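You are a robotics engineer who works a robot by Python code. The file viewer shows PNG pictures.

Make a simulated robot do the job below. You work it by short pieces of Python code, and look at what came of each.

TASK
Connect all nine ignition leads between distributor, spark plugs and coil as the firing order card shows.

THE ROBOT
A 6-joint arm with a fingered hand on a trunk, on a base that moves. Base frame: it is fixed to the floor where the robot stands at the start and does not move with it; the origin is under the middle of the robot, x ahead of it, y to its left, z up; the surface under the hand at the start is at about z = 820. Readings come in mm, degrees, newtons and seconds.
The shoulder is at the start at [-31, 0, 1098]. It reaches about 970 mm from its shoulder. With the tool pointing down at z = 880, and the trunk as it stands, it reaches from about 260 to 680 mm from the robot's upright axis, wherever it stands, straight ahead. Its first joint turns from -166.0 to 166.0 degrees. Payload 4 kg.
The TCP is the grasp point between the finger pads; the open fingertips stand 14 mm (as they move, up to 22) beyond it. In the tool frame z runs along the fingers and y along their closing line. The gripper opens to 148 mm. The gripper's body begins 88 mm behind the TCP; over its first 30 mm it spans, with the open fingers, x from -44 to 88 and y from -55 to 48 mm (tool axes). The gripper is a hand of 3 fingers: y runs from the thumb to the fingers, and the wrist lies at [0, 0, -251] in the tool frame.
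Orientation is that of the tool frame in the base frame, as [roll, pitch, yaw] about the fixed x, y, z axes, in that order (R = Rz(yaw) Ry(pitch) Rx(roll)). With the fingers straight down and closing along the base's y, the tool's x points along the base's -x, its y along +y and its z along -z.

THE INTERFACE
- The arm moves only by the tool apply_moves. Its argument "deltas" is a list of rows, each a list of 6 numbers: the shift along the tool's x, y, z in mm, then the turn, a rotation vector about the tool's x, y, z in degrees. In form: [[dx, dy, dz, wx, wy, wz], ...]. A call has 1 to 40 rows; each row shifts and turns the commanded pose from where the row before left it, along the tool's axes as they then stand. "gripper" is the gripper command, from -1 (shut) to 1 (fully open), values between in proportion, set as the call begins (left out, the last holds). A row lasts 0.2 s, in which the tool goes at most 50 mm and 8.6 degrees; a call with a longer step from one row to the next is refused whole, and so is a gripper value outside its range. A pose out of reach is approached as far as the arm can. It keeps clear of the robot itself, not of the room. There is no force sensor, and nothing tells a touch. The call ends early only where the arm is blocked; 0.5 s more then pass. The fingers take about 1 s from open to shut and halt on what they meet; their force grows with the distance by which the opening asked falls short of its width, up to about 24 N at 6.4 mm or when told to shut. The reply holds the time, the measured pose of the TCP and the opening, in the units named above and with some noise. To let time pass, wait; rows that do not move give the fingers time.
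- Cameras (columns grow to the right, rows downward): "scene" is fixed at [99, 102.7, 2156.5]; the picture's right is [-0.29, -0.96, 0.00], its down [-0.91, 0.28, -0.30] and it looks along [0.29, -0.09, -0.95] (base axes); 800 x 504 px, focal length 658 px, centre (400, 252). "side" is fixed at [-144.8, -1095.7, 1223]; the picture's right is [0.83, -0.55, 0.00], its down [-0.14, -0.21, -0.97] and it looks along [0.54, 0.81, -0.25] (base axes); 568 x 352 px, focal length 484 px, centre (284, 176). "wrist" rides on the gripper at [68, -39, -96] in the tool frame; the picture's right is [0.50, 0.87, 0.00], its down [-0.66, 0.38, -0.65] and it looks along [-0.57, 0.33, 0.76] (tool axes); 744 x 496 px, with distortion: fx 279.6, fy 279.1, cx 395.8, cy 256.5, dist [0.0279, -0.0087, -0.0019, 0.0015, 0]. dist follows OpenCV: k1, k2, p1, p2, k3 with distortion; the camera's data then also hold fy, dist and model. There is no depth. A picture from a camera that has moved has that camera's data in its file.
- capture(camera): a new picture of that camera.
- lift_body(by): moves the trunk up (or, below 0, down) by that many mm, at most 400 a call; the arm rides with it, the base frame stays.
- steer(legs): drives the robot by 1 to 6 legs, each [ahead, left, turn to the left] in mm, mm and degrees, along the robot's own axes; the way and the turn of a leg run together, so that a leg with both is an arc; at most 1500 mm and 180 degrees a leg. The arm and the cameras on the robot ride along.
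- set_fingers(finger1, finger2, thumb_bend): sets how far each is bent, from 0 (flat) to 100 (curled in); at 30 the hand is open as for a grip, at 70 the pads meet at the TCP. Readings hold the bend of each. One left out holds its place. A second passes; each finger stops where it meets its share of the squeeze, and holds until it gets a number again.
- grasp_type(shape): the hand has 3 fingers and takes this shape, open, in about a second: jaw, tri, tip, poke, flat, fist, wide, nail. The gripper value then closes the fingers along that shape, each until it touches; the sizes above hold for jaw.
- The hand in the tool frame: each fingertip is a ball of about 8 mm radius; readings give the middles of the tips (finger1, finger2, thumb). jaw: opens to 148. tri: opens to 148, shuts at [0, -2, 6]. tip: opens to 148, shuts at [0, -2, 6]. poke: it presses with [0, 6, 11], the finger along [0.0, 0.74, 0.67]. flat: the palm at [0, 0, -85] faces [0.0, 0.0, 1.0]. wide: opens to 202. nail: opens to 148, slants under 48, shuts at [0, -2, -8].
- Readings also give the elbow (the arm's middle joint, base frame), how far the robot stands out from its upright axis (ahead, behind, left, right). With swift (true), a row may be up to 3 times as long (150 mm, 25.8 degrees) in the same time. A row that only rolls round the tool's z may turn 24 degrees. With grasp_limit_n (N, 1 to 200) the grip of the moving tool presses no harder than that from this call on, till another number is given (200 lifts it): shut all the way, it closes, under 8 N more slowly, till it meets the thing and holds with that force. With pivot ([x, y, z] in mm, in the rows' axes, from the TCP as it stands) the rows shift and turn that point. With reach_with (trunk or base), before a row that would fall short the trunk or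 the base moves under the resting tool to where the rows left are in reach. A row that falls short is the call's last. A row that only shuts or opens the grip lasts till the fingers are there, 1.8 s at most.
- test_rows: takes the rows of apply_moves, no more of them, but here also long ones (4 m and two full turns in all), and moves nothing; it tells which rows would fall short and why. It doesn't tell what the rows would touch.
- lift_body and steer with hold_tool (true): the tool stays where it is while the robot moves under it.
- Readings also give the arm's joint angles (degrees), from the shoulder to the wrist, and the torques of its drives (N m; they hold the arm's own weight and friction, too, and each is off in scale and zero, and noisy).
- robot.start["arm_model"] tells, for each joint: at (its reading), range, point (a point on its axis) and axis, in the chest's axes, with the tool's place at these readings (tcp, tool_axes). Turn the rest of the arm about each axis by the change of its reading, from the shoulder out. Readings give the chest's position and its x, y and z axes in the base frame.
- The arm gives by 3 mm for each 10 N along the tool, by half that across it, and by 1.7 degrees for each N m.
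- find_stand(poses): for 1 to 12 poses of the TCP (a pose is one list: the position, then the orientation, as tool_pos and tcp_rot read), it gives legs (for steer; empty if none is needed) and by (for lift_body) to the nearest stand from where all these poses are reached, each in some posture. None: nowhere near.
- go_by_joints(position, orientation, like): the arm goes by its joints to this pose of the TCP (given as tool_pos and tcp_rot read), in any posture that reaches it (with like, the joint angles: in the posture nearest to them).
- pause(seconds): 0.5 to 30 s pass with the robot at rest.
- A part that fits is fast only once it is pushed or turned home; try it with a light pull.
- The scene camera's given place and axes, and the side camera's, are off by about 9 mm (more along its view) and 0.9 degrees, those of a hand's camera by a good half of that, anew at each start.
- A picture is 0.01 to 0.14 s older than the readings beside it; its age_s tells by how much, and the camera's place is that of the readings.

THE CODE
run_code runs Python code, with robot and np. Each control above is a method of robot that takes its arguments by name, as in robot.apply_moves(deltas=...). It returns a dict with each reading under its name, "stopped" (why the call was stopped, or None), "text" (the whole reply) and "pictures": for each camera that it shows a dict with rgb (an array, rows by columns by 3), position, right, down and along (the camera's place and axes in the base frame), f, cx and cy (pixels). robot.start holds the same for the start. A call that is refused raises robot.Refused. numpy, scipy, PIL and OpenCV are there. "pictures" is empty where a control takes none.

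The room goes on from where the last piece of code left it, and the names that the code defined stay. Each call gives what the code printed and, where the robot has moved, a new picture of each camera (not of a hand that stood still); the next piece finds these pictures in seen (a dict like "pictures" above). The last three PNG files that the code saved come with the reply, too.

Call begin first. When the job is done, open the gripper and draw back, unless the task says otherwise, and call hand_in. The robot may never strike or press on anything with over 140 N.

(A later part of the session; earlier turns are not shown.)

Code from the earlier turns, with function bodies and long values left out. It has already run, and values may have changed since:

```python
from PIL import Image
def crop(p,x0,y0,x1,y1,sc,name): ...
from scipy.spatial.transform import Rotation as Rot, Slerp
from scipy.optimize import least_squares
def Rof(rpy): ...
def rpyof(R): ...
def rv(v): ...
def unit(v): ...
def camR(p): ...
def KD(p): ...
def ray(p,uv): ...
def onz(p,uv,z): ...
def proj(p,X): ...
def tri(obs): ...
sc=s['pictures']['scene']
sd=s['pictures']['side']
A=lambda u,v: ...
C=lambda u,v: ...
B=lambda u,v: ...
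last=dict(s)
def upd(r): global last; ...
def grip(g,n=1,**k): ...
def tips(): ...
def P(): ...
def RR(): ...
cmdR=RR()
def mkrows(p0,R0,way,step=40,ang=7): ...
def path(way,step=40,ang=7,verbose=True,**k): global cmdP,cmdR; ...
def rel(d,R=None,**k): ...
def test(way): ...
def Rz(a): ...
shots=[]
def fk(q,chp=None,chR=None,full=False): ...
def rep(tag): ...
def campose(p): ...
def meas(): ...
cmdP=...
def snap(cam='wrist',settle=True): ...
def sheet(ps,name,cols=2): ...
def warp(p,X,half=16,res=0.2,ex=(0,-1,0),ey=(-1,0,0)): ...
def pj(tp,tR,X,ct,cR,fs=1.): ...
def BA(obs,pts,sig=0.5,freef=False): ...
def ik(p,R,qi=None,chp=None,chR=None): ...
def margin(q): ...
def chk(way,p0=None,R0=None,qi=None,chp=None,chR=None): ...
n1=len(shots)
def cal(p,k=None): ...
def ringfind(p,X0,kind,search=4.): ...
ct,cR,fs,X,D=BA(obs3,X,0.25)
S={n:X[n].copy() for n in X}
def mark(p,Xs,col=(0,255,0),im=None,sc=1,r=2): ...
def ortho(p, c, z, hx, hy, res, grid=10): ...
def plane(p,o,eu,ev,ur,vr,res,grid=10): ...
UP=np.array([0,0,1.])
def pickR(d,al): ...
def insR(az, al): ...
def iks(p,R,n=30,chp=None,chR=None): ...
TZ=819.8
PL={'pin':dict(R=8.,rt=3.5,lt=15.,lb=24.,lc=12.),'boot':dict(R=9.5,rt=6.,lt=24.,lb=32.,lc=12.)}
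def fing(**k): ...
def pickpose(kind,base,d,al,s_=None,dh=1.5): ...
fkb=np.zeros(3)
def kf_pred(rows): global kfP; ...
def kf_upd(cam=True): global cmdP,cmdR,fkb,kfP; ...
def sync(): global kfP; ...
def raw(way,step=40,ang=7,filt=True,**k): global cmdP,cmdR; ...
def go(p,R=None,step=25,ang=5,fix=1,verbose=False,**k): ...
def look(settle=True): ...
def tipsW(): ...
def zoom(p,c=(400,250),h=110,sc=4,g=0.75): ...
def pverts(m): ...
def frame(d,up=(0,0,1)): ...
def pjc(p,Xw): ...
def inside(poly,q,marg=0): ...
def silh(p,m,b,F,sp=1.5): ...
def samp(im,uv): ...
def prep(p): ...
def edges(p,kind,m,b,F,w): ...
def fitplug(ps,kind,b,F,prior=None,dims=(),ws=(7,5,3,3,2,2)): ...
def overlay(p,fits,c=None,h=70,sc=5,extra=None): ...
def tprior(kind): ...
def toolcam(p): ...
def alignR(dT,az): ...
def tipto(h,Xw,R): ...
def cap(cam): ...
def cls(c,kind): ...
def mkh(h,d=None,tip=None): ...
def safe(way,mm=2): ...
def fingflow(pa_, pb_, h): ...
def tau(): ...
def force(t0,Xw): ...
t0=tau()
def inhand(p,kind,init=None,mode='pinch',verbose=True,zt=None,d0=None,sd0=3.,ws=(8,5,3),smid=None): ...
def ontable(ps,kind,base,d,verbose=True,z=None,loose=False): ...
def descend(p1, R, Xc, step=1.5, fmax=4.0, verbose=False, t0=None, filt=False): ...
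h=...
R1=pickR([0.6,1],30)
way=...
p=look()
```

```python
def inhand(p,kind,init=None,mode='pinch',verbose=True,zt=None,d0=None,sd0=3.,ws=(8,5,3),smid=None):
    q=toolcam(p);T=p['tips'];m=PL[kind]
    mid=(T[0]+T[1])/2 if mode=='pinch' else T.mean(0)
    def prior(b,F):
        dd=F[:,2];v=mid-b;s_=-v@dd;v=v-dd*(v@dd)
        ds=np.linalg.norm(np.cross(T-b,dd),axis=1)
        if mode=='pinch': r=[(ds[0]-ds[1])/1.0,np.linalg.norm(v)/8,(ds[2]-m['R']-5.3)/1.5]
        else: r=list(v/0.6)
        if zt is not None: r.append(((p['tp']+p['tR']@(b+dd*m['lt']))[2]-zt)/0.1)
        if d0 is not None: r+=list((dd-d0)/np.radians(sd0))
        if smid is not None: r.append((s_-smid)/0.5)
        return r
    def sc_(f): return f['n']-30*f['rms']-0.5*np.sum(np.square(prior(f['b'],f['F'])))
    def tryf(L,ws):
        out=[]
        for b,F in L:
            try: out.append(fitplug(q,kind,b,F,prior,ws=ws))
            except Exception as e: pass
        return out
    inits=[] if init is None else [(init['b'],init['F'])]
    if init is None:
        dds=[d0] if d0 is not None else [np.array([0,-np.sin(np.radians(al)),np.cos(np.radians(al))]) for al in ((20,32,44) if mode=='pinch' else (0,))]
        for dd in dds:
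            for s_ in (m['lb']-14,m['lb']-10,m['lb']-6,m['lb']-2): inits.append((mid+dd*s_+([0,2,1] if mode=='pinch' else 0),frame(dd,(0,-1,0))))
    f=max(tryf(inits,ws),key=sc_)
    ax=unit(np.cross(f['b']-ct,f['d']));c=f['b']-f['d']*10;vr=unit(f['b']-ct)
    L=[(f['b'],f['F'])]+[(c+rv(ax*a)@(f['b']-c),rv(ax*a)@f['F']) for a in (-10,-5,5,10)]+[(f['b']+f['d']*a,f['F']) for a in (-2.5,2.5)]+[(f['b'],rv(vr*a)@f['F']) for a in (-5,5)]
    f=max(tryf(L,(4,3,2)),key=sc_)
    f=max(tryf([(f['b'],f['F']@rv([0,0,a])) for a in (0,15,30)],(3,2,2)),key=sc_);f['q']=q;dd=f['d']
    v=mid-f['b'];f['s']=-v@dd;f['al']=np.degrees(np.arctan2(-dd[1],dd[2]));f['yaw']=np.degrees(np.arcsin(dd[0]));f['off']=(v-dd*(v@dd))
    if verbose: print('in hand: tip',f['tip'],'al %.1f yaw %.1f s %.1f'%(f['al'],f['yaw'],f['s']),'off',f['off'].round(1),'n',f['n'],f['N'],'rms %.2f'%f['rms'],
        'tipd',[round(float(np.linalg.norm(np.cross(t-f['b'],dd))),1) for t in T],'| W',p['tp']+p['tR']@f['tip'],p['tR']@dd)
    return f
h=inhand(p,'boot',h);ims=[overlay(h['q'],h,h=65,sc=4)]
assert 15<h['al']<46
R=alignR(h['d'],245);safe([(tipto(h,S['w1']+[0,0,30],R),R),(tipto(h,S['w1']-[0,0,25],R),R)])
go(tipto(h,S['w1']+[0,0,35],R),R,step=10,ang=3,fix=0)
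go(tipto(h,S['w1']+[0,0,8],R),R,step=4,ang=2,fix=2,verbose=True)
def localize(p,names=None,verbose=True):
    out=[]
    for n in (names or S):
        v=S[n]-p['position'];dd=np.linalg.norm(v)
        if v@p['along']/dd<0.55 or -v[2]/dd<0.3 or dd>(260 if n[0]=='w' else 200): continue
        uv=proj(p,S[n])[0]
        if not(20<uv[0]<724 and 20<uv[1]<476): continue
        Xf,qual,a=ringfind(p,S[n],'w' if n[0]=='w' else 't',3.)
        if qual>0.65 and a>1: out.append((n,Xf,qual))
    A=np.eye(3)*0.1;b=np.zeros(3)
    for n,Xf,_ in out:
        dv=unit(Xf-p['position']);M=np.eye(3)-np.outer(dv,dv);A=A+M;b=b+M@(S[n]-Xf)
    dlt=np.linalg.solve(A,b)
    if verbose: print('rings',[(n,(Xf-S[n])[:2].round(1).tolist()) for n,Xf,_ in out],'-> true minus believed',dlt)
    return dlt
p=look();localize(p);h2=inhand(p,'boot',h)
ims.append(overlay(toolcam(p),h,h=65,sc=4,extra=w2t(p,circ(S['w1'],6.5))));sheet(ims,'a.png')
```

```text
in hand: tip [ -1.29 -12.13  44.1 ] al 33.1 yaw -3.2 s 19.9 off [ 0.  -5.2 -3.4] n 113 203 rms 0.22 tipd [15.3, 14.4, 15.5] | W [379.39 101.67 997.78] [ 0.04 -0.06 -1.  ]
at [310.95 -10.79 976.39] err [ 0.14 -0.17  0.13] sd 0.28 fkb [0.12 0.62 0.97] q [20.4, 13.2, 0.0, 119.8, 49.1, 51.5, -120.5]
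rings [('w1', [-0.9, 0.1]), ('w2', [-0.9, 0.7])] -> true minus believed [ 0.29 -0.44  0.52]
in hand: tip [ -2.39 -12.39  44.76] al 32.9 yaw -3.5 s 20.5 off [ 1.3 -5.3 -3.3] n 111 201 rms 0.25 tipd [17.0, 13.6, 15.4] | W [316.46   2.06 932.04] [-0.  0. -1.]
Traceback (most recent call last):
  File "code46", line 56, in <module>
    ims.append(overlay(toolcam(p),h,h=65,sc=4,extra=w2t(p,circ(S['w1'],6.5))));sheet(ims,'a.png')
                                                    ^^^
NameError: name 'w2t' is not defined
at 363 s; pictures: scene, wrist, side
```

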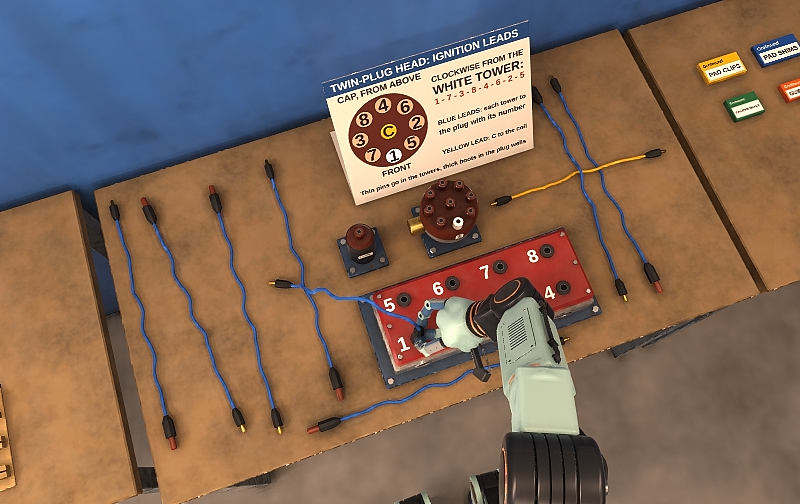

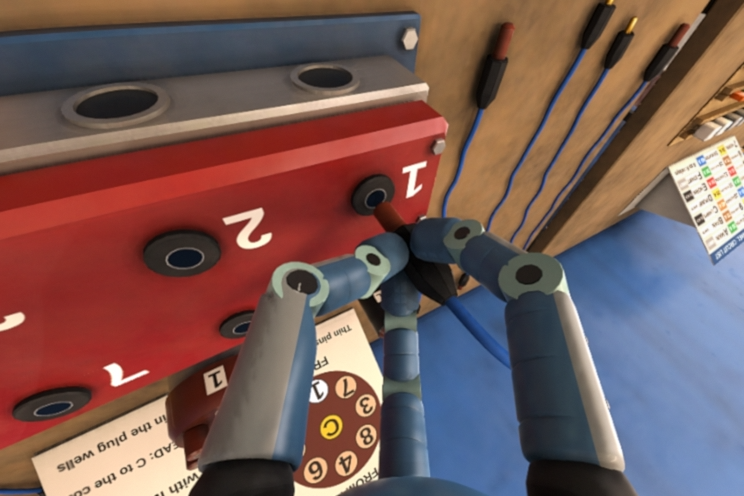

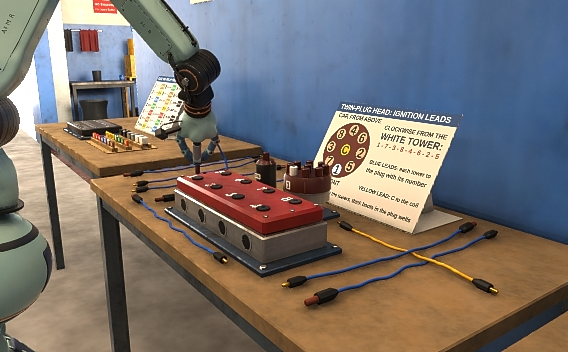

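```python
def w2t(p,Xw): return (np.atleast_2d(Xw)-p['tp'])@p['tR']
hm=mkh(h,tip=(h['tip']*2+h2['tip'])/3);tg=S['w1']-np.array([0.29,-0.44,0.5])
go(tipto(hm,tg+[0,0,5],R),R,step=1.5,fix=0);go(tipto(hm,tg+[0,0,3],R),R,step=1,fix=0)
p=look();ims=[overlay(toolcam(p),h,h=65,sc=4,extra=w2t(p,circ(tg,6.5)))]
t0=tau()
print(descend(tipto(hm,tg-[0,0,12],R),R,tg,step=1,fmax=5,verbose=True,t0=t0))
p=look();ims.append(overlay(toolcam(p),h,h=65,sc=4,extra=w2t(p,circ(tg,6.5))));sheet(ims,'a.png');print(last['fingertips'])
```

```text
Traceback (most recent call last):
  File "code47", line 5, in <module>
    p=look();ims=[overlay(toolcam(p),h,h=65,sc=4,extra=w2t(p,circ(tg,6.5)))]
                                                             ^^^^
NameError: name 'circ' is not defined
at 365 s; pictures: scene, wrist, side
```

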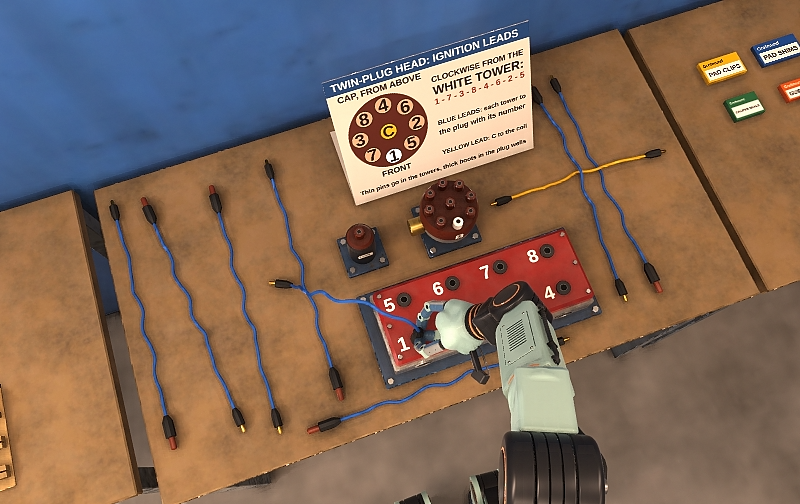

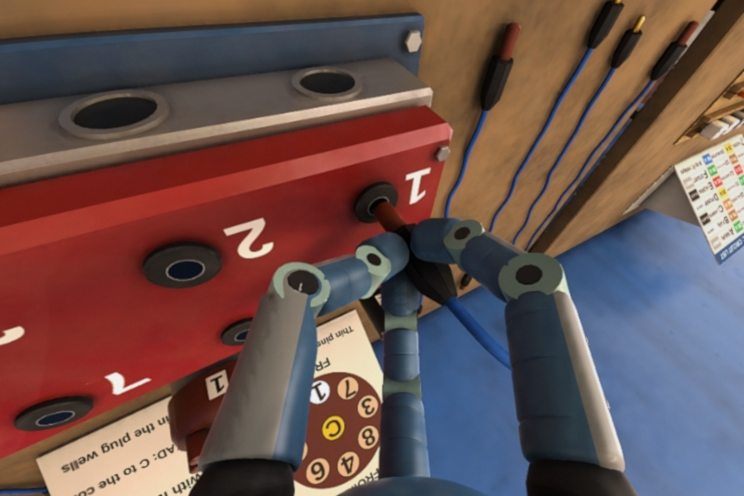

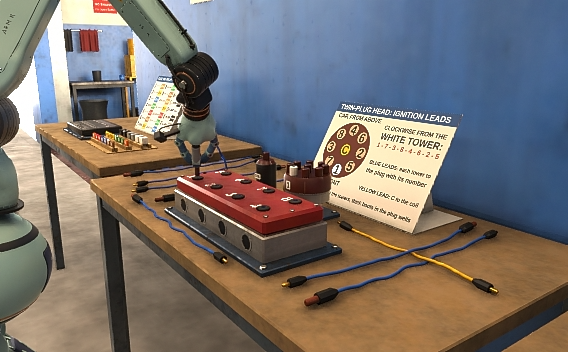

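```python
def circ(c,r,n=24): a=np.linspace(0,2*np.pi,n,endpoint=False);return np.array(c)+r*np.stack([np.cos(a),np.sin(a),0*a],1)
ims=[overlay(toolcam(p),h,h=65,sc=4,extra=w2t(p,circ(tg,6.5)))]
t0=tau()
print(descend(tipto(hm,tg-[0,0,12],R),R,tg,step=1,fmax=5,verbose=True,t0=t0))
p=look();ims.append(overlay(toolcam(p),h,h=65,sc=4,extra=w2t(p,circ(tg,6.5))));sheet(ims,'a.png');print(last['fingertips'])
```

```text
left 14.1 [ 0.21  0.18 -0.08]
 left 13.1 [ 0.34  0.2  -0.27]
 left 12.2 [ 0.29  0.15 -0.21]
 left 11.3 [-0.02  0.03  0.12]
 left 10.3 [ 0.16  0.29 -0.41]
 left 9.4 [ 0.29  0.18 -0.28]
 left 8.5 [ 0.13 -0.14  0.54]
 left 7.5 [ 0.44 -0.13  0.62]
 left 6.6 [ 0.72 -0.09  0.23]
 left 5.6 [0.82 0.01 0.27]
 left 4.7 [1.05 0.04 0.76]
 left 3.8 [ 0.74 -0.54  2.35]
 left 2.8 [1.32 0.43 2.82]
 left 1.9 [ 0.7  -0.49  4.34]
 left 0.9 [-1.31 -4.11  2.92]
(False, array([-1.31, -4.11,  2.92]))
[[9.5, 0.1, 7.6], [-13.5, 5.1, 6.9], [0.1, -10.4, 6.1]]
at 377 s; pictures: scene, wrist, side, a.png
```

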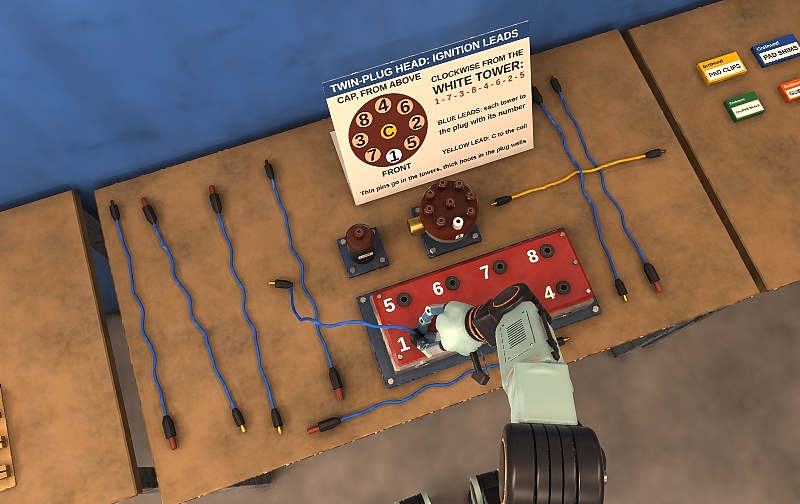

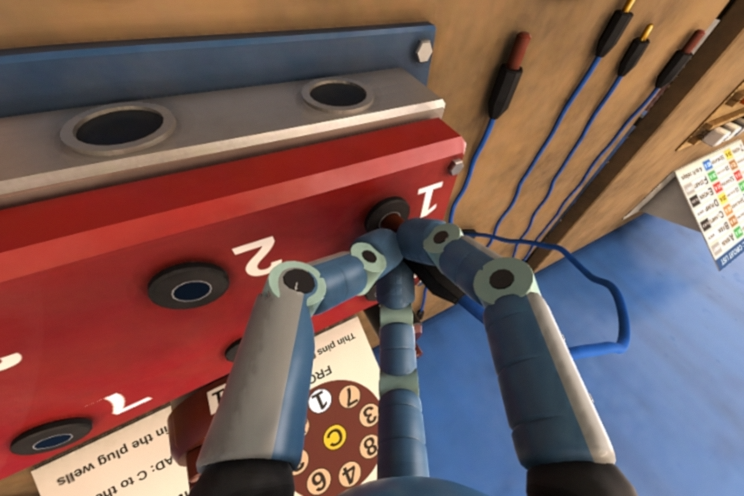

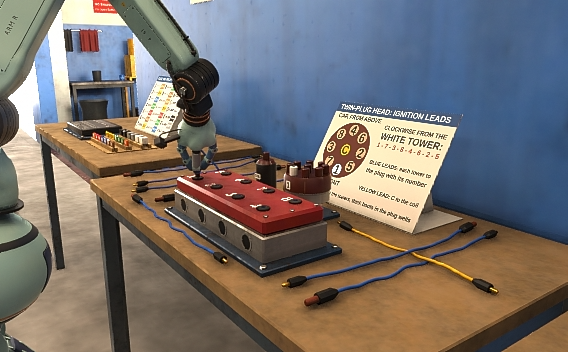

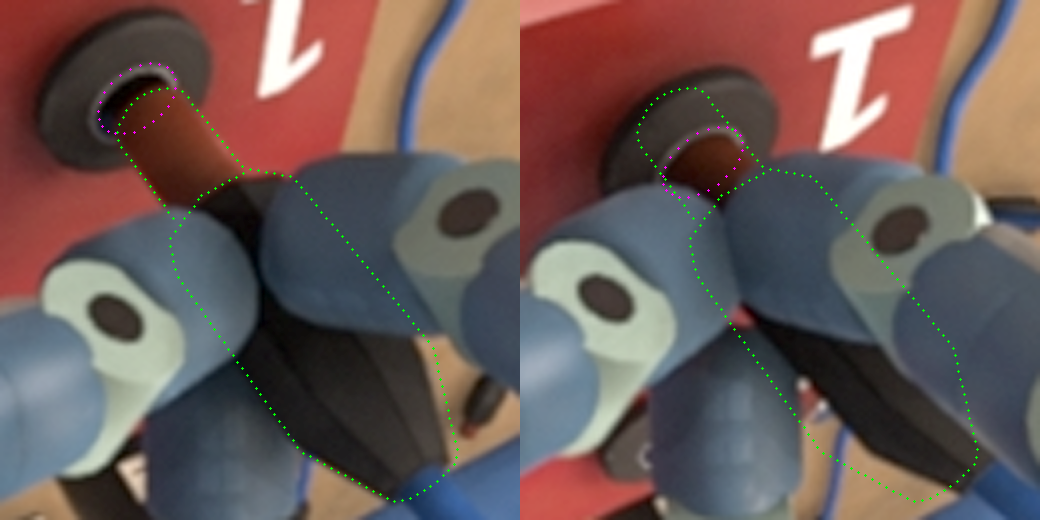

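```python
th=np.array([np.cos(np.radians(245)),np.sin(np.radians(245)),0])
raw([(cmdP+th*2+[0,0,1],None)],2,1,filt=False)
grip(-0.55,3);sync()
go(cmdP+[0,0,12],None,step=3,fix=1);p=look()
f=fitplug(p,'boot',S['w1']+[0,0,15],frame([0,0,-1]),lambda b,F:[*((b+F[:,2]*(b[2]-S['w1'][2])-S['w1'])[:2]/0.5),*(F[:2,2]/0.15)],ws=(9,7,5,3,2));print(f['b']-S['w1'],f['d'],f['n'])
Image.fromarray(overlay(p,f,h=80,sc=4)).save('a.png')
```

```text
[ 1.46  1.29 14.65] [-0.04 -0.08 -1.  ] 132
at 381 s; pictures: scene, wrist, side, a.png
```

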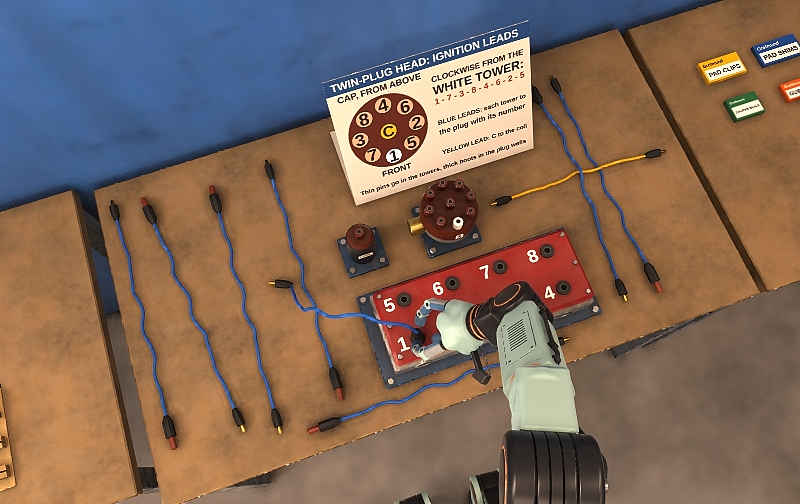

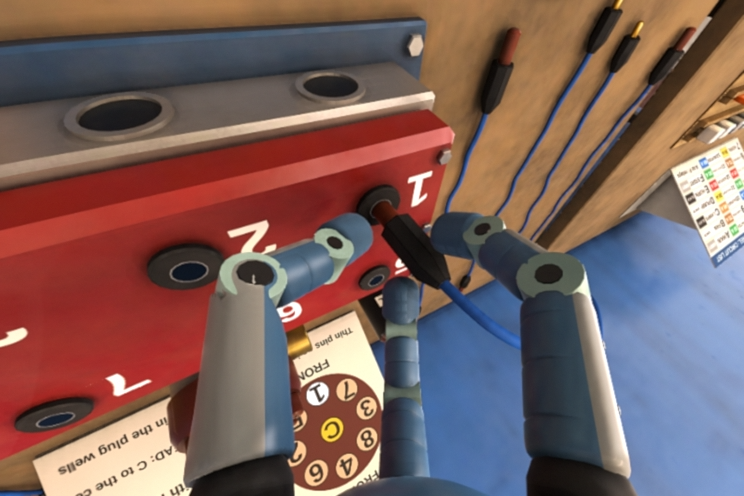

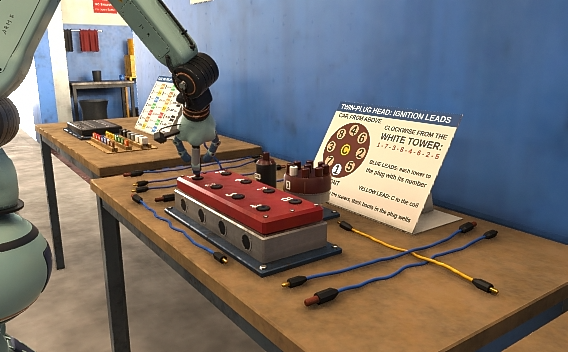

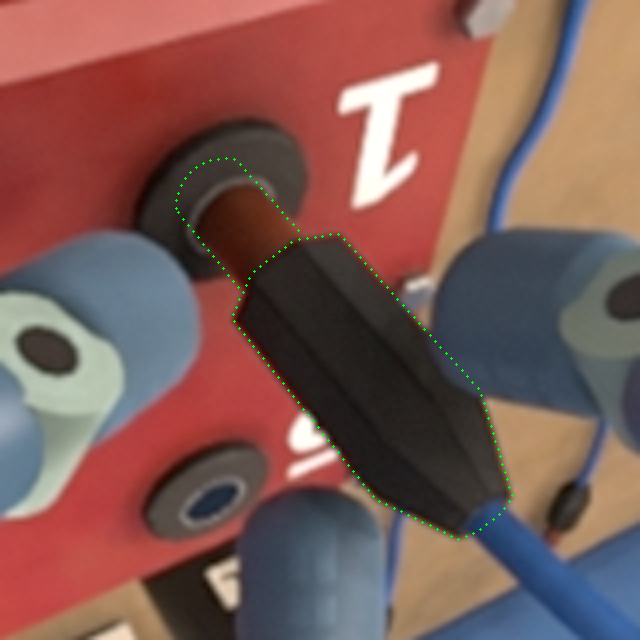

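```python
Rv=insR(250,0);c=f['b']-f['d']*24
safe([(c+[0,0,6],Rv),(c-[0,0,15],Rv)])
grip(-0.45,2)
go(c+[0,0,6],Rv,step=3,ang=2,fix=1);p=look();ims=[zoom(p,(400,240),80,3)]
grip(-1,1);print(last['fingertips'],last['bend']);p=look();ims.append(zoom(p,(400,240),80,3))
go([S['w1'][0],S['w1'][1],cmdP[2]-0.5],Rv,step=1,fix=0,filt=False);t0=tau()
z0=cmdP[2]
print(descend(cmdP-[0,0,20],Rv,S['w1'],step=1,fmax=18,verbose=True,t0=t0));print(last['fingertips'],P())
p=look();ims.append(zoom(p,(400,240),80,3));sheet(ims,'a.png',3)
```

```text
[[13.2, 7.9, 6.5], [-11.8, 7.2, 5.9], [0.2, -17.4, 6.2]] [66.0, 67.0, 65.0]
 left 19.0 [ 0.34 -0.13  0.24]
 left 18.0 [0.01 0.44 1.07]
 left 17.0 [-0.01 -0.18  1.95]
 left 16.0 [-0.2  -0.43  3.12]
 left 15.0 [0.02 0.12 2.84]
 left 14.0 [ 0.68 -0.62  2.48]
 left 13.0 [-0.33 -0.68  2.95]
 left 12.0 [-0.27  0.02  3.12]
 left 11.0 [-0.17  0.91  5.43]
 left 10.0 [0.1  1.25 4.6 ]
 left 9.0 [1.1  1.3  5.82]
 left 8.0 [-0.27  0.16  6.56]
 left 7.0 [1.15 0.53 6.46]
 left 6.0 [ 1.28 -1.01  7.93]
 left 5.0 [ 1.71 -0.21  9.36]
 left 4.0 [0.15 0.76 7.84]
 left 3.0 [1.55 1.   7.34]
 left 2.0 [0.12 1.23 7.87]
 left 1.0 [-0.38  1.42  7.98]
 left 0.0 [-0.52  1.77  7.87]
(True, array([-0.52,  1.77,  7.87]))
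[[12.3, 7.0, 5.4], [-11.0, 6.3, 4.1], [0.3, -15.5, 5.1]] [315.4   4.4 952.4]
at 400 s; pictures: scene, wrist, side, a.png
```

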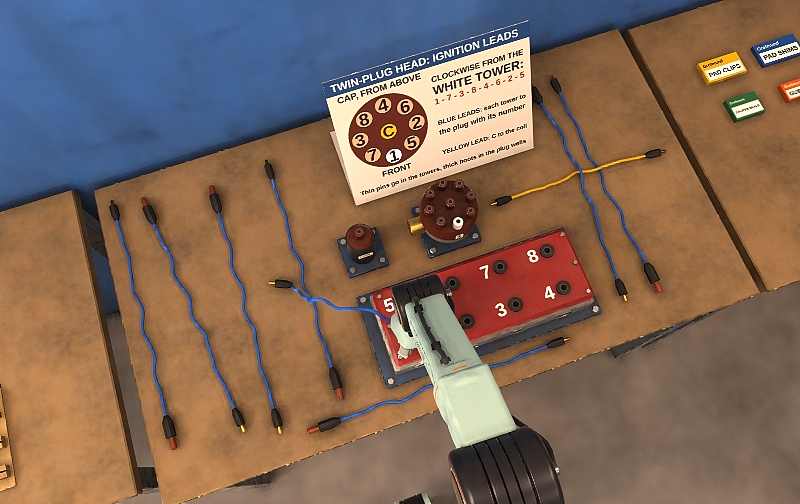

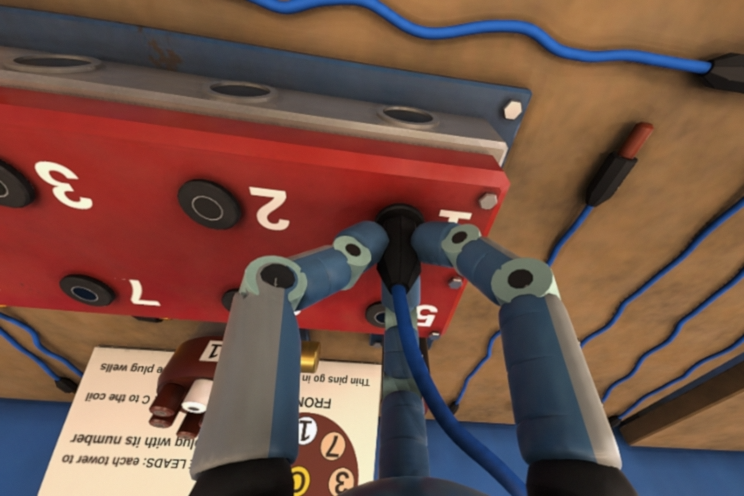

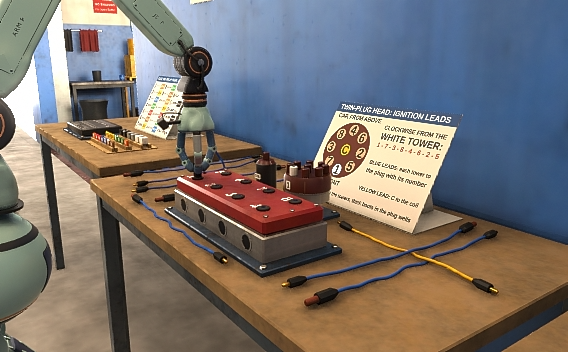

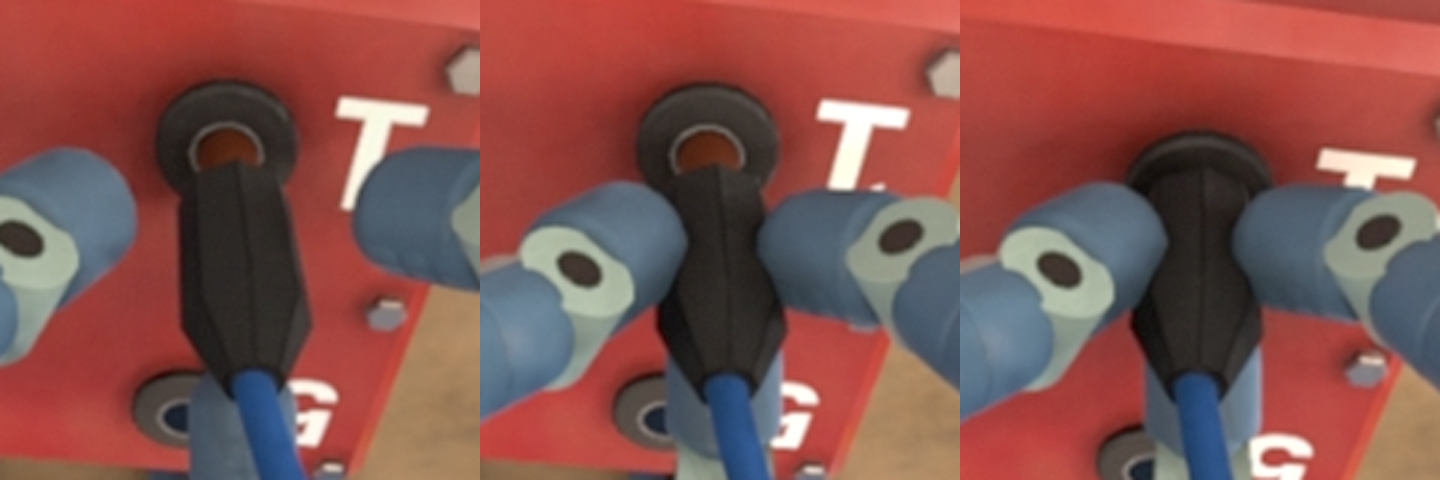

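```python
for i in range(8):
    ok,F=descend(cmdP-[0,0,1],Rv,S['w1'],step=1.01,fmax=17,t0=t0);print(F,cmdP[2],P(),fk(last['joint angles'])[0]-fkb,last['fingertips'])
    if not ok: break
p=look();ims=[zoom(p,(400,240),80,3)]
raw([(cmdP+[0,0,4],None)],1,1,filt=False)
grip(-0.45,2);sync();go(cmdP+[0,0,25],None,step=4,fix=2);p=look();dl=localize(p)
def seated(p,n,kind,h0=0.,dl=np.zeros(3),verbose=True):
    c=S[n]-dl
    pr=lambda b,F:[*((b-F[:,2]*(b[2]-c[2])/F[2,2]-c)[:2]/0.3),*(F[:2,2]/0.05)]
    fs_=[]
    for hh in (h0,h0+3):
        for a in (0,22):
            try: fs_.append(fitplug(p,kind,c+[0,0,hh],frame([0,0,-1])@rv([0,0,a]),pr,ws=(6,4,3,2)))
            except Exception as e: pass
    f=max(fs_,key=lambda f:f['n']-30*f['rms'])
    if verbose: print(n,'gap %.1f'%(f['b'][2]-c[2]),'dir',f['d'],f['n'],f['N'])
    return f
f=seated(p,'w1','boot',0,dl);ims.append(overlay(p,f,h=60,sc=4));sheet(ims,'a.png')
```

```text
[-0.61  0.46  6.76] 947.4939812857479 [316.3   4.9 951.5] [316.01   4.01 951.65] [[12.3, 7.0, 5.4], [-11.0, 6.3, 4.1], [0.3, -15.5, 5.1]]
[ 0.42  0.57 10.22] 946.4939812857479 [316.2   4.9 951.4] [315.67   4.15 951.56] [[12.3, 7.0, 5.4], [-11.0, 6.3, 4.1], [0.3, -15.5, 5.1]]
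[1.73 0.51 9.81] 945.4939812857479 [316.1   4.9 951.3] [315.92   3.96 951.61] [[12.3, 7.0, 5.4], [-11.4, 5.3, 5.1], [0.3, -15.5, 5.1]]
[ 0.96  0.26 12.39] 944.4939812857479 [316.    4.8 951. ] [316.31   3.91 950.98] [[12.3, 7.0, 5.4], [-11.0, 7.0, 5.3], [0.3, -15.5, 5.1]]
[ 0.29 -1.39 15.57] 943.4939812857479 [315.8   3.8 950.3] [316.61   3.65 951.08] [[10.8, 7.8, 5.1], [-11.1, 7.2, 4.2], [0.3, -15.5, 5.1]]
[-1.12  0.83 17.59] 942.4939812857479 [315.9   3.7 950.1] [317.     3.89 950.86] [[12.2, 8.2, 5.3], [-11.1, 7.2, 4.2], [0.3, -15.5, 5.1]]
rings [('w2', [0.4, -0.3]), ('w3', [0.4, -0.8])] -> true minus believed [-0.14  0.09 -0.45]
w1 gap -0.5 dir [ 0.01  0.   -1.  ] 75 142
at 409 s; pictures: scene, wrist, side, a.png
```

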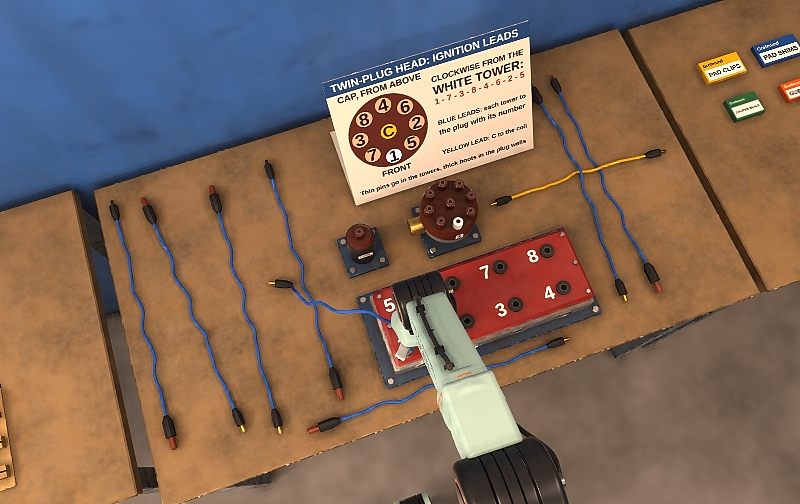

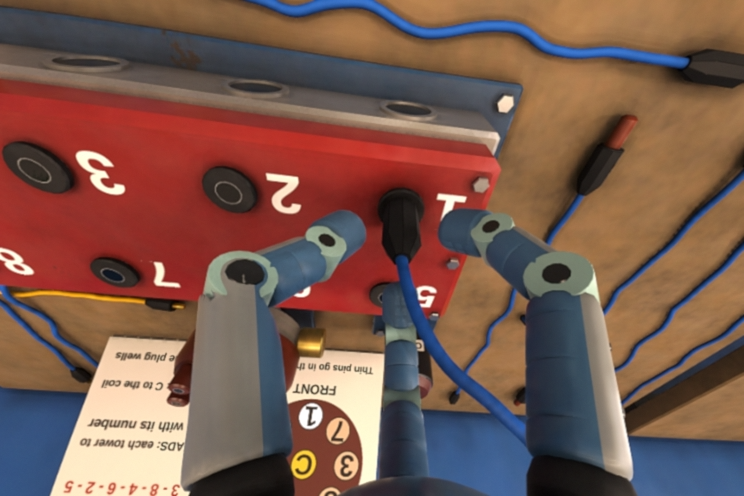

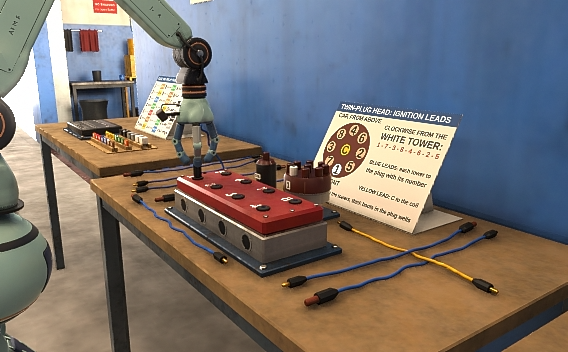

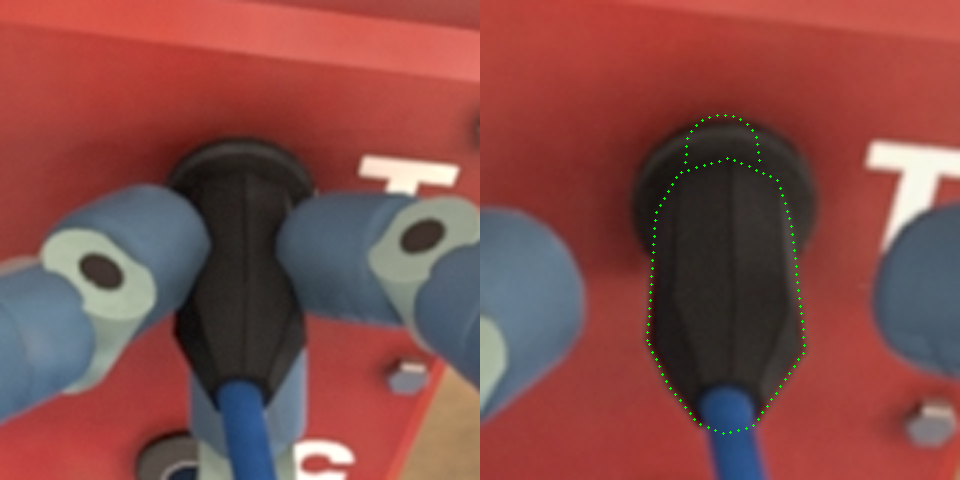

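```python
def azv(a): return np.array([np.cos(np.radians(a)),np.sin(np.radians(a)),0])
go(cmdP+azv(250)*25+[0,0,35],None,step=8,fix=0);go(cmdP+azv(250)*30+[0,0,70],None,step=15,fix=0)
grip(0.3,1)
Rl=insR(180,0)
way=[([400,100,1120],Rl),([510,250,1050],Rl),([520,250,950],Rl)];safe(way)
for w in way[:-1]: go(*w,fix=0)
go(*way[-1],fix=2);p=look()
Image.fromarray(ortho(p,(490,230),TZ+8,90,90,0.25,20)).save('a.png')
```

```text
at 422 s; pictures: scene, wrist, side, a.png
```

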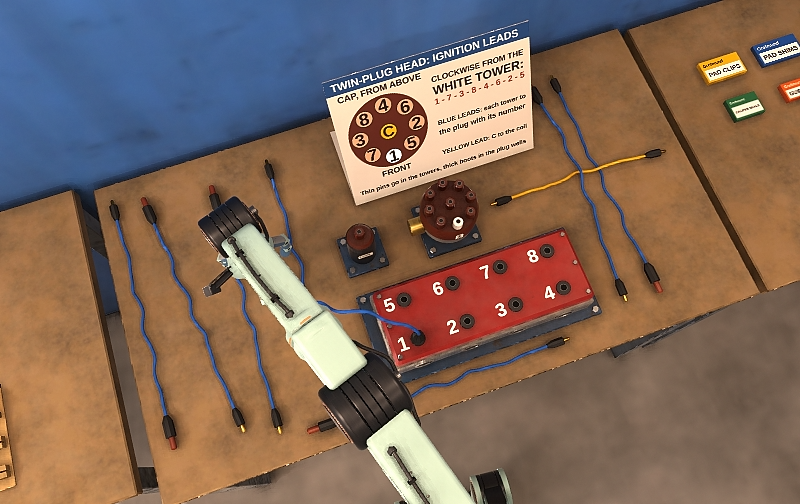

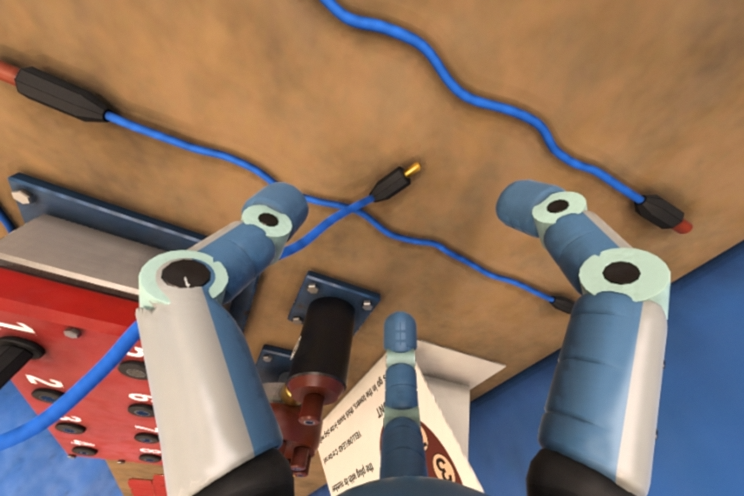

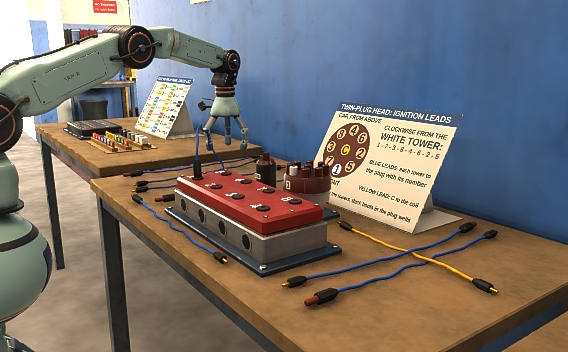

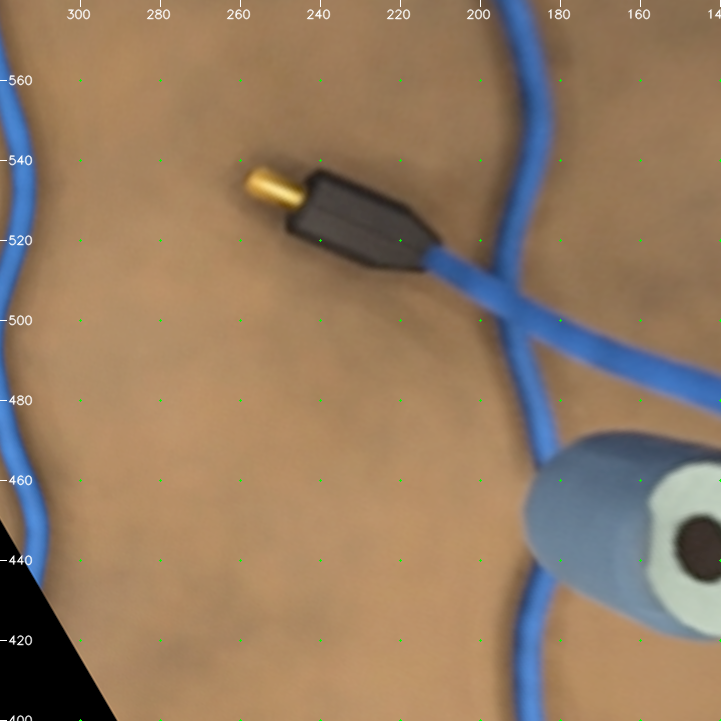

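```python
def calfix(p,pairs):
    def mk(x):
        q=dict(p);M=rv(x[3:])@camR(p);q['position']=p['position']+x[:3];q['right'],q['down'],q['along']=M.T;return q
    def res(x):
        q=mk(x);return np.r_[((proj(q,np.array([S[n] for n in pairs]))-np.array(list(pairs.values())))/0.4).ravel(),x[:3]/15,x[3:]/1.]
    So=least_squares(res,np.zeros(6));print(So.x,np.abs(So.fun[:-6]).max()*.4);q=mk(So.x)
    return {k:q[k] for k in ('position','right','down','along')}
A=lambda u,v:(300+(u+.5)/3-.5,(v+.5)/3-.5); C=lambda u,v:(120+(u+.5)/3.5-.5,90+(v+.5)/3.5-.5)
FIX={}
FIX['scene']=calfix(sc,dict(w4=A(790,862),w8=A(740,752),w3=A(647,912),w7=A(600,800),T1=A(474,663),K=A(177,694),TC=A(451,605),T4=A(427,548),T2=A(513,585),T3=A(387,626),w1=(417.5,338),w5=(404,299),w2=(467,321),w6=(452,283)))
FIX['side']=calfix(sd,dict(w4=C(501,412),w8=C(614,388),w3=C(413,371),w7=C(521,351),w2=C(337,336),w6=C(441,319),w1=C(270,306),w5=C(371,290),T1=C(607,268),K=C(511,219)))
def cap(cam):
    p=dict(robot.capture(camera=cam)['pictures'][cam]);p.update(FIX[cam]);return p
scC=dict(sc,**FIX['scene']);sdC=dict(sd,**FIX['side']);w_=cal(shots[n1+2],n1+2)
for n,o in dict(TL=[(scC,A(65,250)),(sdC,C(772,39)),(w_,(516,329))],TR=[(scC,A(686,61)),(sdC,C(1200,86)),(w_,(262,329))],BR=[(scC,A(702,443)),(sdC,C(1027,503)),(w_,(235,145))],BL=[(scC,A(170,616)),(w_,(533,137))]).items(): print(n,*tri(o))
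for q in [(95,190),(620,30),(760,292),(160,495)]: print(onz(scC,q,TZ))
print('plate',[onz(scC,A(*q),830).round() for q in [(172,888),(262,1163),(905,938)]],'cover',[onz(scC,A(*q),915).round() for q in [(788,686),(886,890),(290,1098),(220,882)]])
SC0=scC
Image.fromarray(ortho(scC,(520,-50),TZ+5,400,720,1.0,100)).save('a.png')
```

```text
[ 0.27  3.23  3.13 -0.26 -0.55 -0.12] 0.43359585135112866
[ 6.18  4.81 -1.36  0.23 -0.1   0.58] 0.32869791577516594
TL [ 802.64   44.52 1082.72] [array([-0.7,  0.4]), array([-0.1,  0.5]), array([-0.9,  1.2])]
TR [ 818.45 -380.72 1083.09] [array([1.3, 1.1]), array([0.8, 1.2]), array([2.4, 2.1])]
BR [ 670.63 -385.05  824.52] [array([-0.8,  0.1]), array([-0.1,  0.5]), array([-1.1,  1. ])]
BL [652.15  33.95 825.63] [array([-0. , -0.1]), array([ 0., -0.])]
[858.05 576.14 819.8 ]
[ 906.71 -699.44  819.8 ]
[ 216.22 -723.95  819.8 ]
[189.66 555.27 819.8 ]
plate [array([454.,  89., 830.]), array([256.,  83., 830.]), array([ 272., -384.,  830.])] cover [array([ 445., -344.,  915.]), array([ 294., -353.,  915.]), array([279.,  56., 915.]), array([426.,  59., 915.])]
at 422 s; pictures: a.png
```

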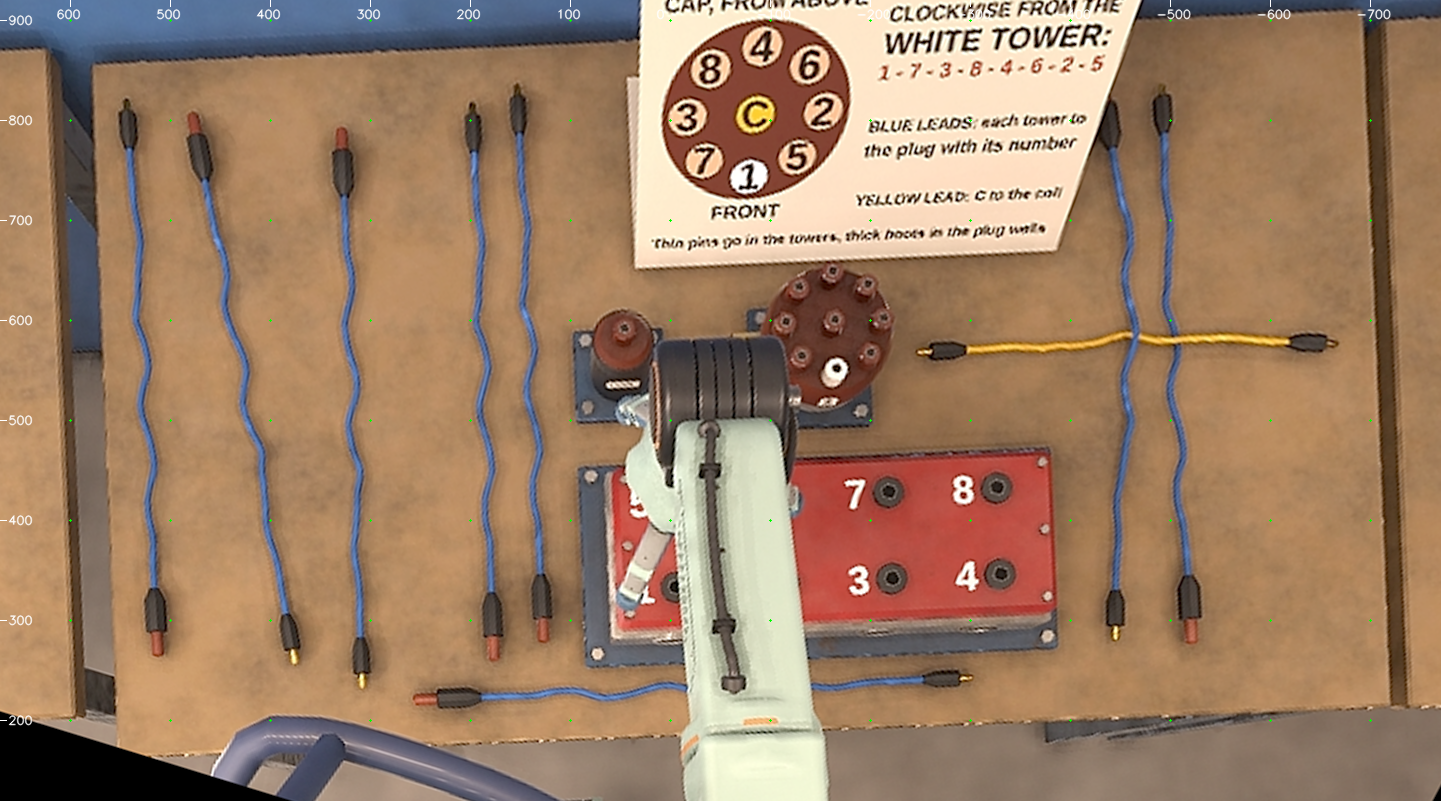

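```python
HC=np.array([361.7,-145.7]);HR=Rz(2.36)[:2,:2]
PLUGS={'w1':'boot'}
def sdbox(q,h): d=np.abs(q)-h;return np.linalg.norm(np.maximum(d,0),axis=-1)+np.minimum(d.max(-1),0)
def sdcyl(Q,c,r,z0,z1): return sdbox(np.stack([np.linalg.norm(Q[:,:2]-c[:2],axis=1),Q[:,2]-(z0+z1)/2],1),np.array([r,(z1-z0)/2]))
cO=np.array([661.,-175.5,822]);cY=unit([-17,422,0]);cU=unit(np.array([810.5,-168,1083])-cO);cN=np.cross(cY,cU)
def sdfs(Q,skip=()):
    o={};q=np.c_[(Q[:,:2]-HC)@HR,Q[:,2]]
    o['table']=np.where(Q[:,0]>120,Q[:,2]-TZ,999);o['wall']=885-Q[:,0]-0.04*Q[:,1]
    o['head']=np.minimum(sdbox(q-[0,0,870],np.array([78,208,51])),sdbox(q-[0,0,825],np.array([101,235,7])))
    o['coil']=np.minimum(np.minimum(sdcyl(Q,S['K'],27,820,937),sdcyl(Q,S['K'],9,820,955)),sdbox(Q-[544,52,825],np.array([46,46,7])))
    o['cap']=np.minimum(sdcyl(Q,S['TC'],62,820,935),sdbox(Q-[552,-138,825],np.array([62,62,7])))
    o['towers']=np.min([sdcyl(Q,S[n],9,930,954.7) for n in S if n[0]=='T'],0)
    c=Q-cO;o['card']=sdbox(np.stack([c@cY,c@cU-150,c@cN],1),np.array([213,151,3]))
    for n,k in PLUGS.items():
        m=PL[k];z=S[n][2];o['plug '+n]=np.minimum(sdcyl(Q,S[n],m['R']+.4,z,z+m['lb']+3),sdcyl(Q,S[n],5.5,z,z+m['lb']+m['lc']+10))
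    return {k:v for k,v in o.items() if k not in skip}
def handsph(rs=(22,22,22)):
    Q=[];
    for r,a in zip(rs,(30,150,270)):
        e=azv(a);pts_=[(r,6),(min(r+17,r*0.55+26),-12-(r-20)*0.06),(51+(r-20)*0.35,-42),(38,-88)]
        for i,(rad,n) in enumerate(((8,4),(8.7,4),(9.5,5))):
            for t in np.arange(n)/n:
                Q.append([*(e*(pts_[i][0]*(1-t)+pts_[i+1][0]*t)+UP*(pts_[i][1]*(1-t)+pts_[i+1][1]*t)),rad])
        Q.append([*(e*28-UP*107),26])
    Q+=[[0,0,-120,38],[0,0,-150,36],[0,0,-185,38],[0,0,-215,42],[80,-48,-106,24],[60,-35,-125,18]]
    return np.array(Q)
def clear(p,R,rs=(22,22,22),q=None,skip=(),n=3):
    H=handsph(rs);Q=p+H[:,:3]@R.T;r=H[:,3];nm=['finger']*14*3+['palm']*4+['cam']*2
    if q is not None:
        _,_,o,a=fk(q,full=True);w=p-251*R[:,2];ex=[w+a[4]*18,w-a[4]*18]+[w+(o[3]-w)*t for t in (.25,.5,.75,1)]
        Q=np.vstack([Q,ex]);r=np.r_[r,48,48,45,45,50,55];nm+=['wrist']*2+['forearm']*4
    out=[]
    for k,v in sdfs(Q,skip).items():
        d=v-r;i=np.argmin(d);out.append((round(float(d[i]),1),k,nm[i]))
    return sorted(out)[:n]
def chk(way,p0=None,R0=None,qi=None,chp=None,chR=None,rs=(24,24,24),skip=()):
    p=cmdP.copy() if p0 is None else np.array(p0,float);R=cmdR.copy() if R0 is None else R0
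    q=np.array(last['joint angles'] if qi is None else qi,float);mm=999;me=0;mj=0;cl={}
    for p1,R1 in way:
        p1=np.array(p1,float);R1=R if R1 is None else R1
        w=Rot.from_matrix(R.T@R1).as_rotvec();n=max(1,int(max(np.linalg.norm(p1-p)/20,np.degrees(np.linalg.norm(w))/6)))
        for i in range(1,n+1):
            pi=p+(p1-p)*i/n;Ri=R@Rot.from_rotvec(w*i/n).as_matrix()
            q2,e=ik(pi,Ri,q,chp,chR);mj=max(mj,np.abs(q2-q).max());q=q2
            mm=min(mm,margin(q));me=max(me,e)
            for d_,k,nm in clear(pi,Ri,rs,q if chp is None else None,skip,4):
                if k not in cl or d_<cl[k][0]: cl[k]=(d_,k,nm)
        p,R=p1,R1
    return dict(q=q.round(0).tolist(),margin=float(round(mm,1)),err=float(round(me,1)),jump=float(round(mj,1)),clear=sorted(cl.values())[:3])
def safe(way,mm=2,cmin=-3,**k):
    c=chk(way,**k)
    if c['margin']<mm or c['err']>1 or c['jump']>35 or c['clear'][0][0]<cmin: raise RuntimeError('unsafe '+str(c))
    return c
pA=p;go([530,260,920],insR(250,0),fix=2);pB=look()
f=fitplug([pA,pB],'pin',[531,245,829],frame([.38,.92,-.15]),None,ws=(8,6,4,3,2,2));print(f['b'],f['d'],f['n'],f['N'],f['rms'],f['F'][2])
sheet([overlay(pA,f,h=45,sc=5),overlay(pB,f,h=45,sc=5)],'a.png')
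```

```text
[529.71 246.1  831.06] [0.38 0.92 0.02] 165 231 0.38710048529964364 [0.25 0.97 0.02]
at 427 s; pictures: scene, wrist, side, a.png
```

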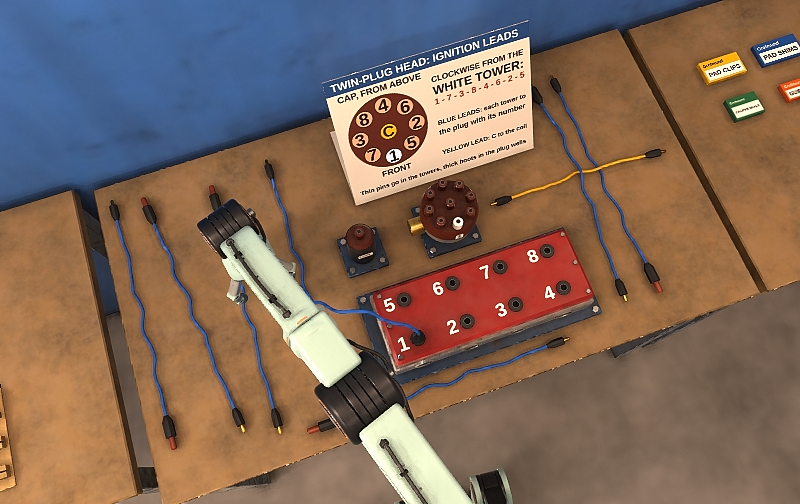

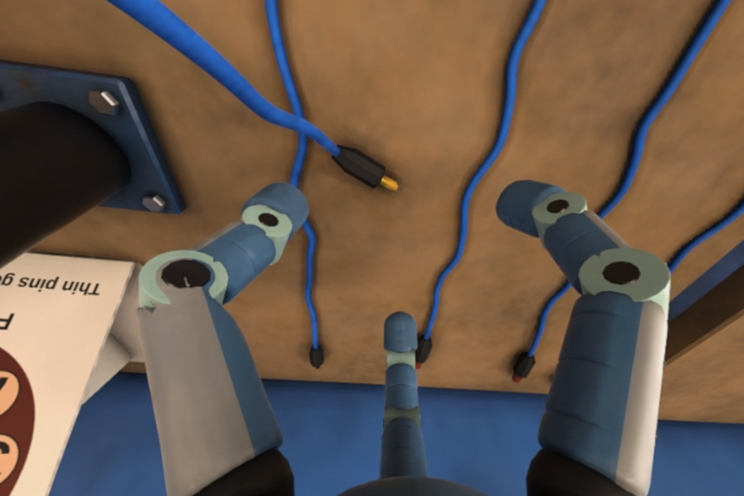

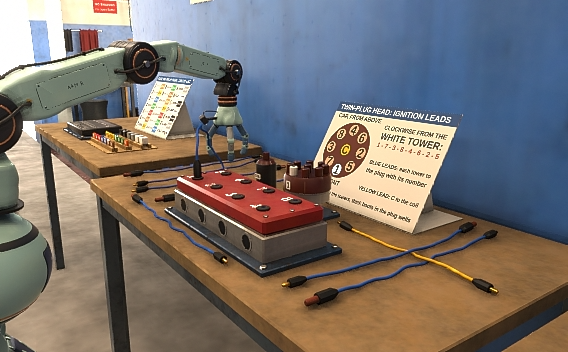

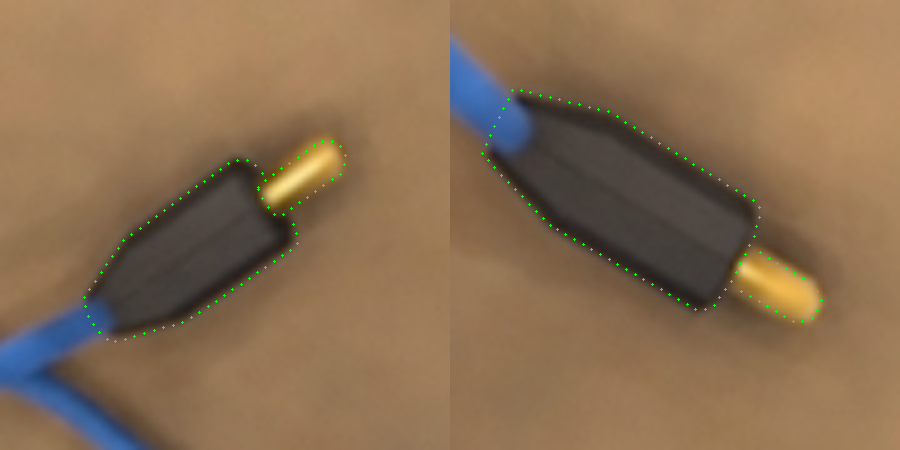

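```python
f=ontable([pB],'pin',f['b'],f['d'],loose=True)
al=36;pp,Rp=pickpose('pin',f['b'],f['d'],al,s_=19.5,dh=0)
way=[(cmdP+[0,0,60],None),(pp+[0,20,120],Rp),(pp+[0,0,40],Rp),(pp,Rp)]
print(chk(way,skip=('table',)))
print(chk(way[:-1]))
```

```text
on table [531.37 246.29 827.53] [0.37 0.93 0.04] roll -9 109 123 0.23
{'q': [-4.0, 52.0, 0.0, 83.0, 85.0, 46.0, -314.0], 'margin': -142.2, 'err': 0.0, 'jump': 43.1, 'clear': [(7.1, 'head', 'wrist'), (20.6, 'coil', 'palm'), (66.8, 'plug w1', 'wrist')]}
{'q': [-4.0, 48.0, 0.0, 85.0, 83.0, 47.0, -310.0], 'margin': -138.1, 'err': 0.0, 'jump': 43.1, 'clear': [(33.3, 'coil', 'finger'), (37.9, 'table', 'finger'), (42.3, 'head', 'palm')]}
at 427 s; pictures: none, as the robot has not moved
```

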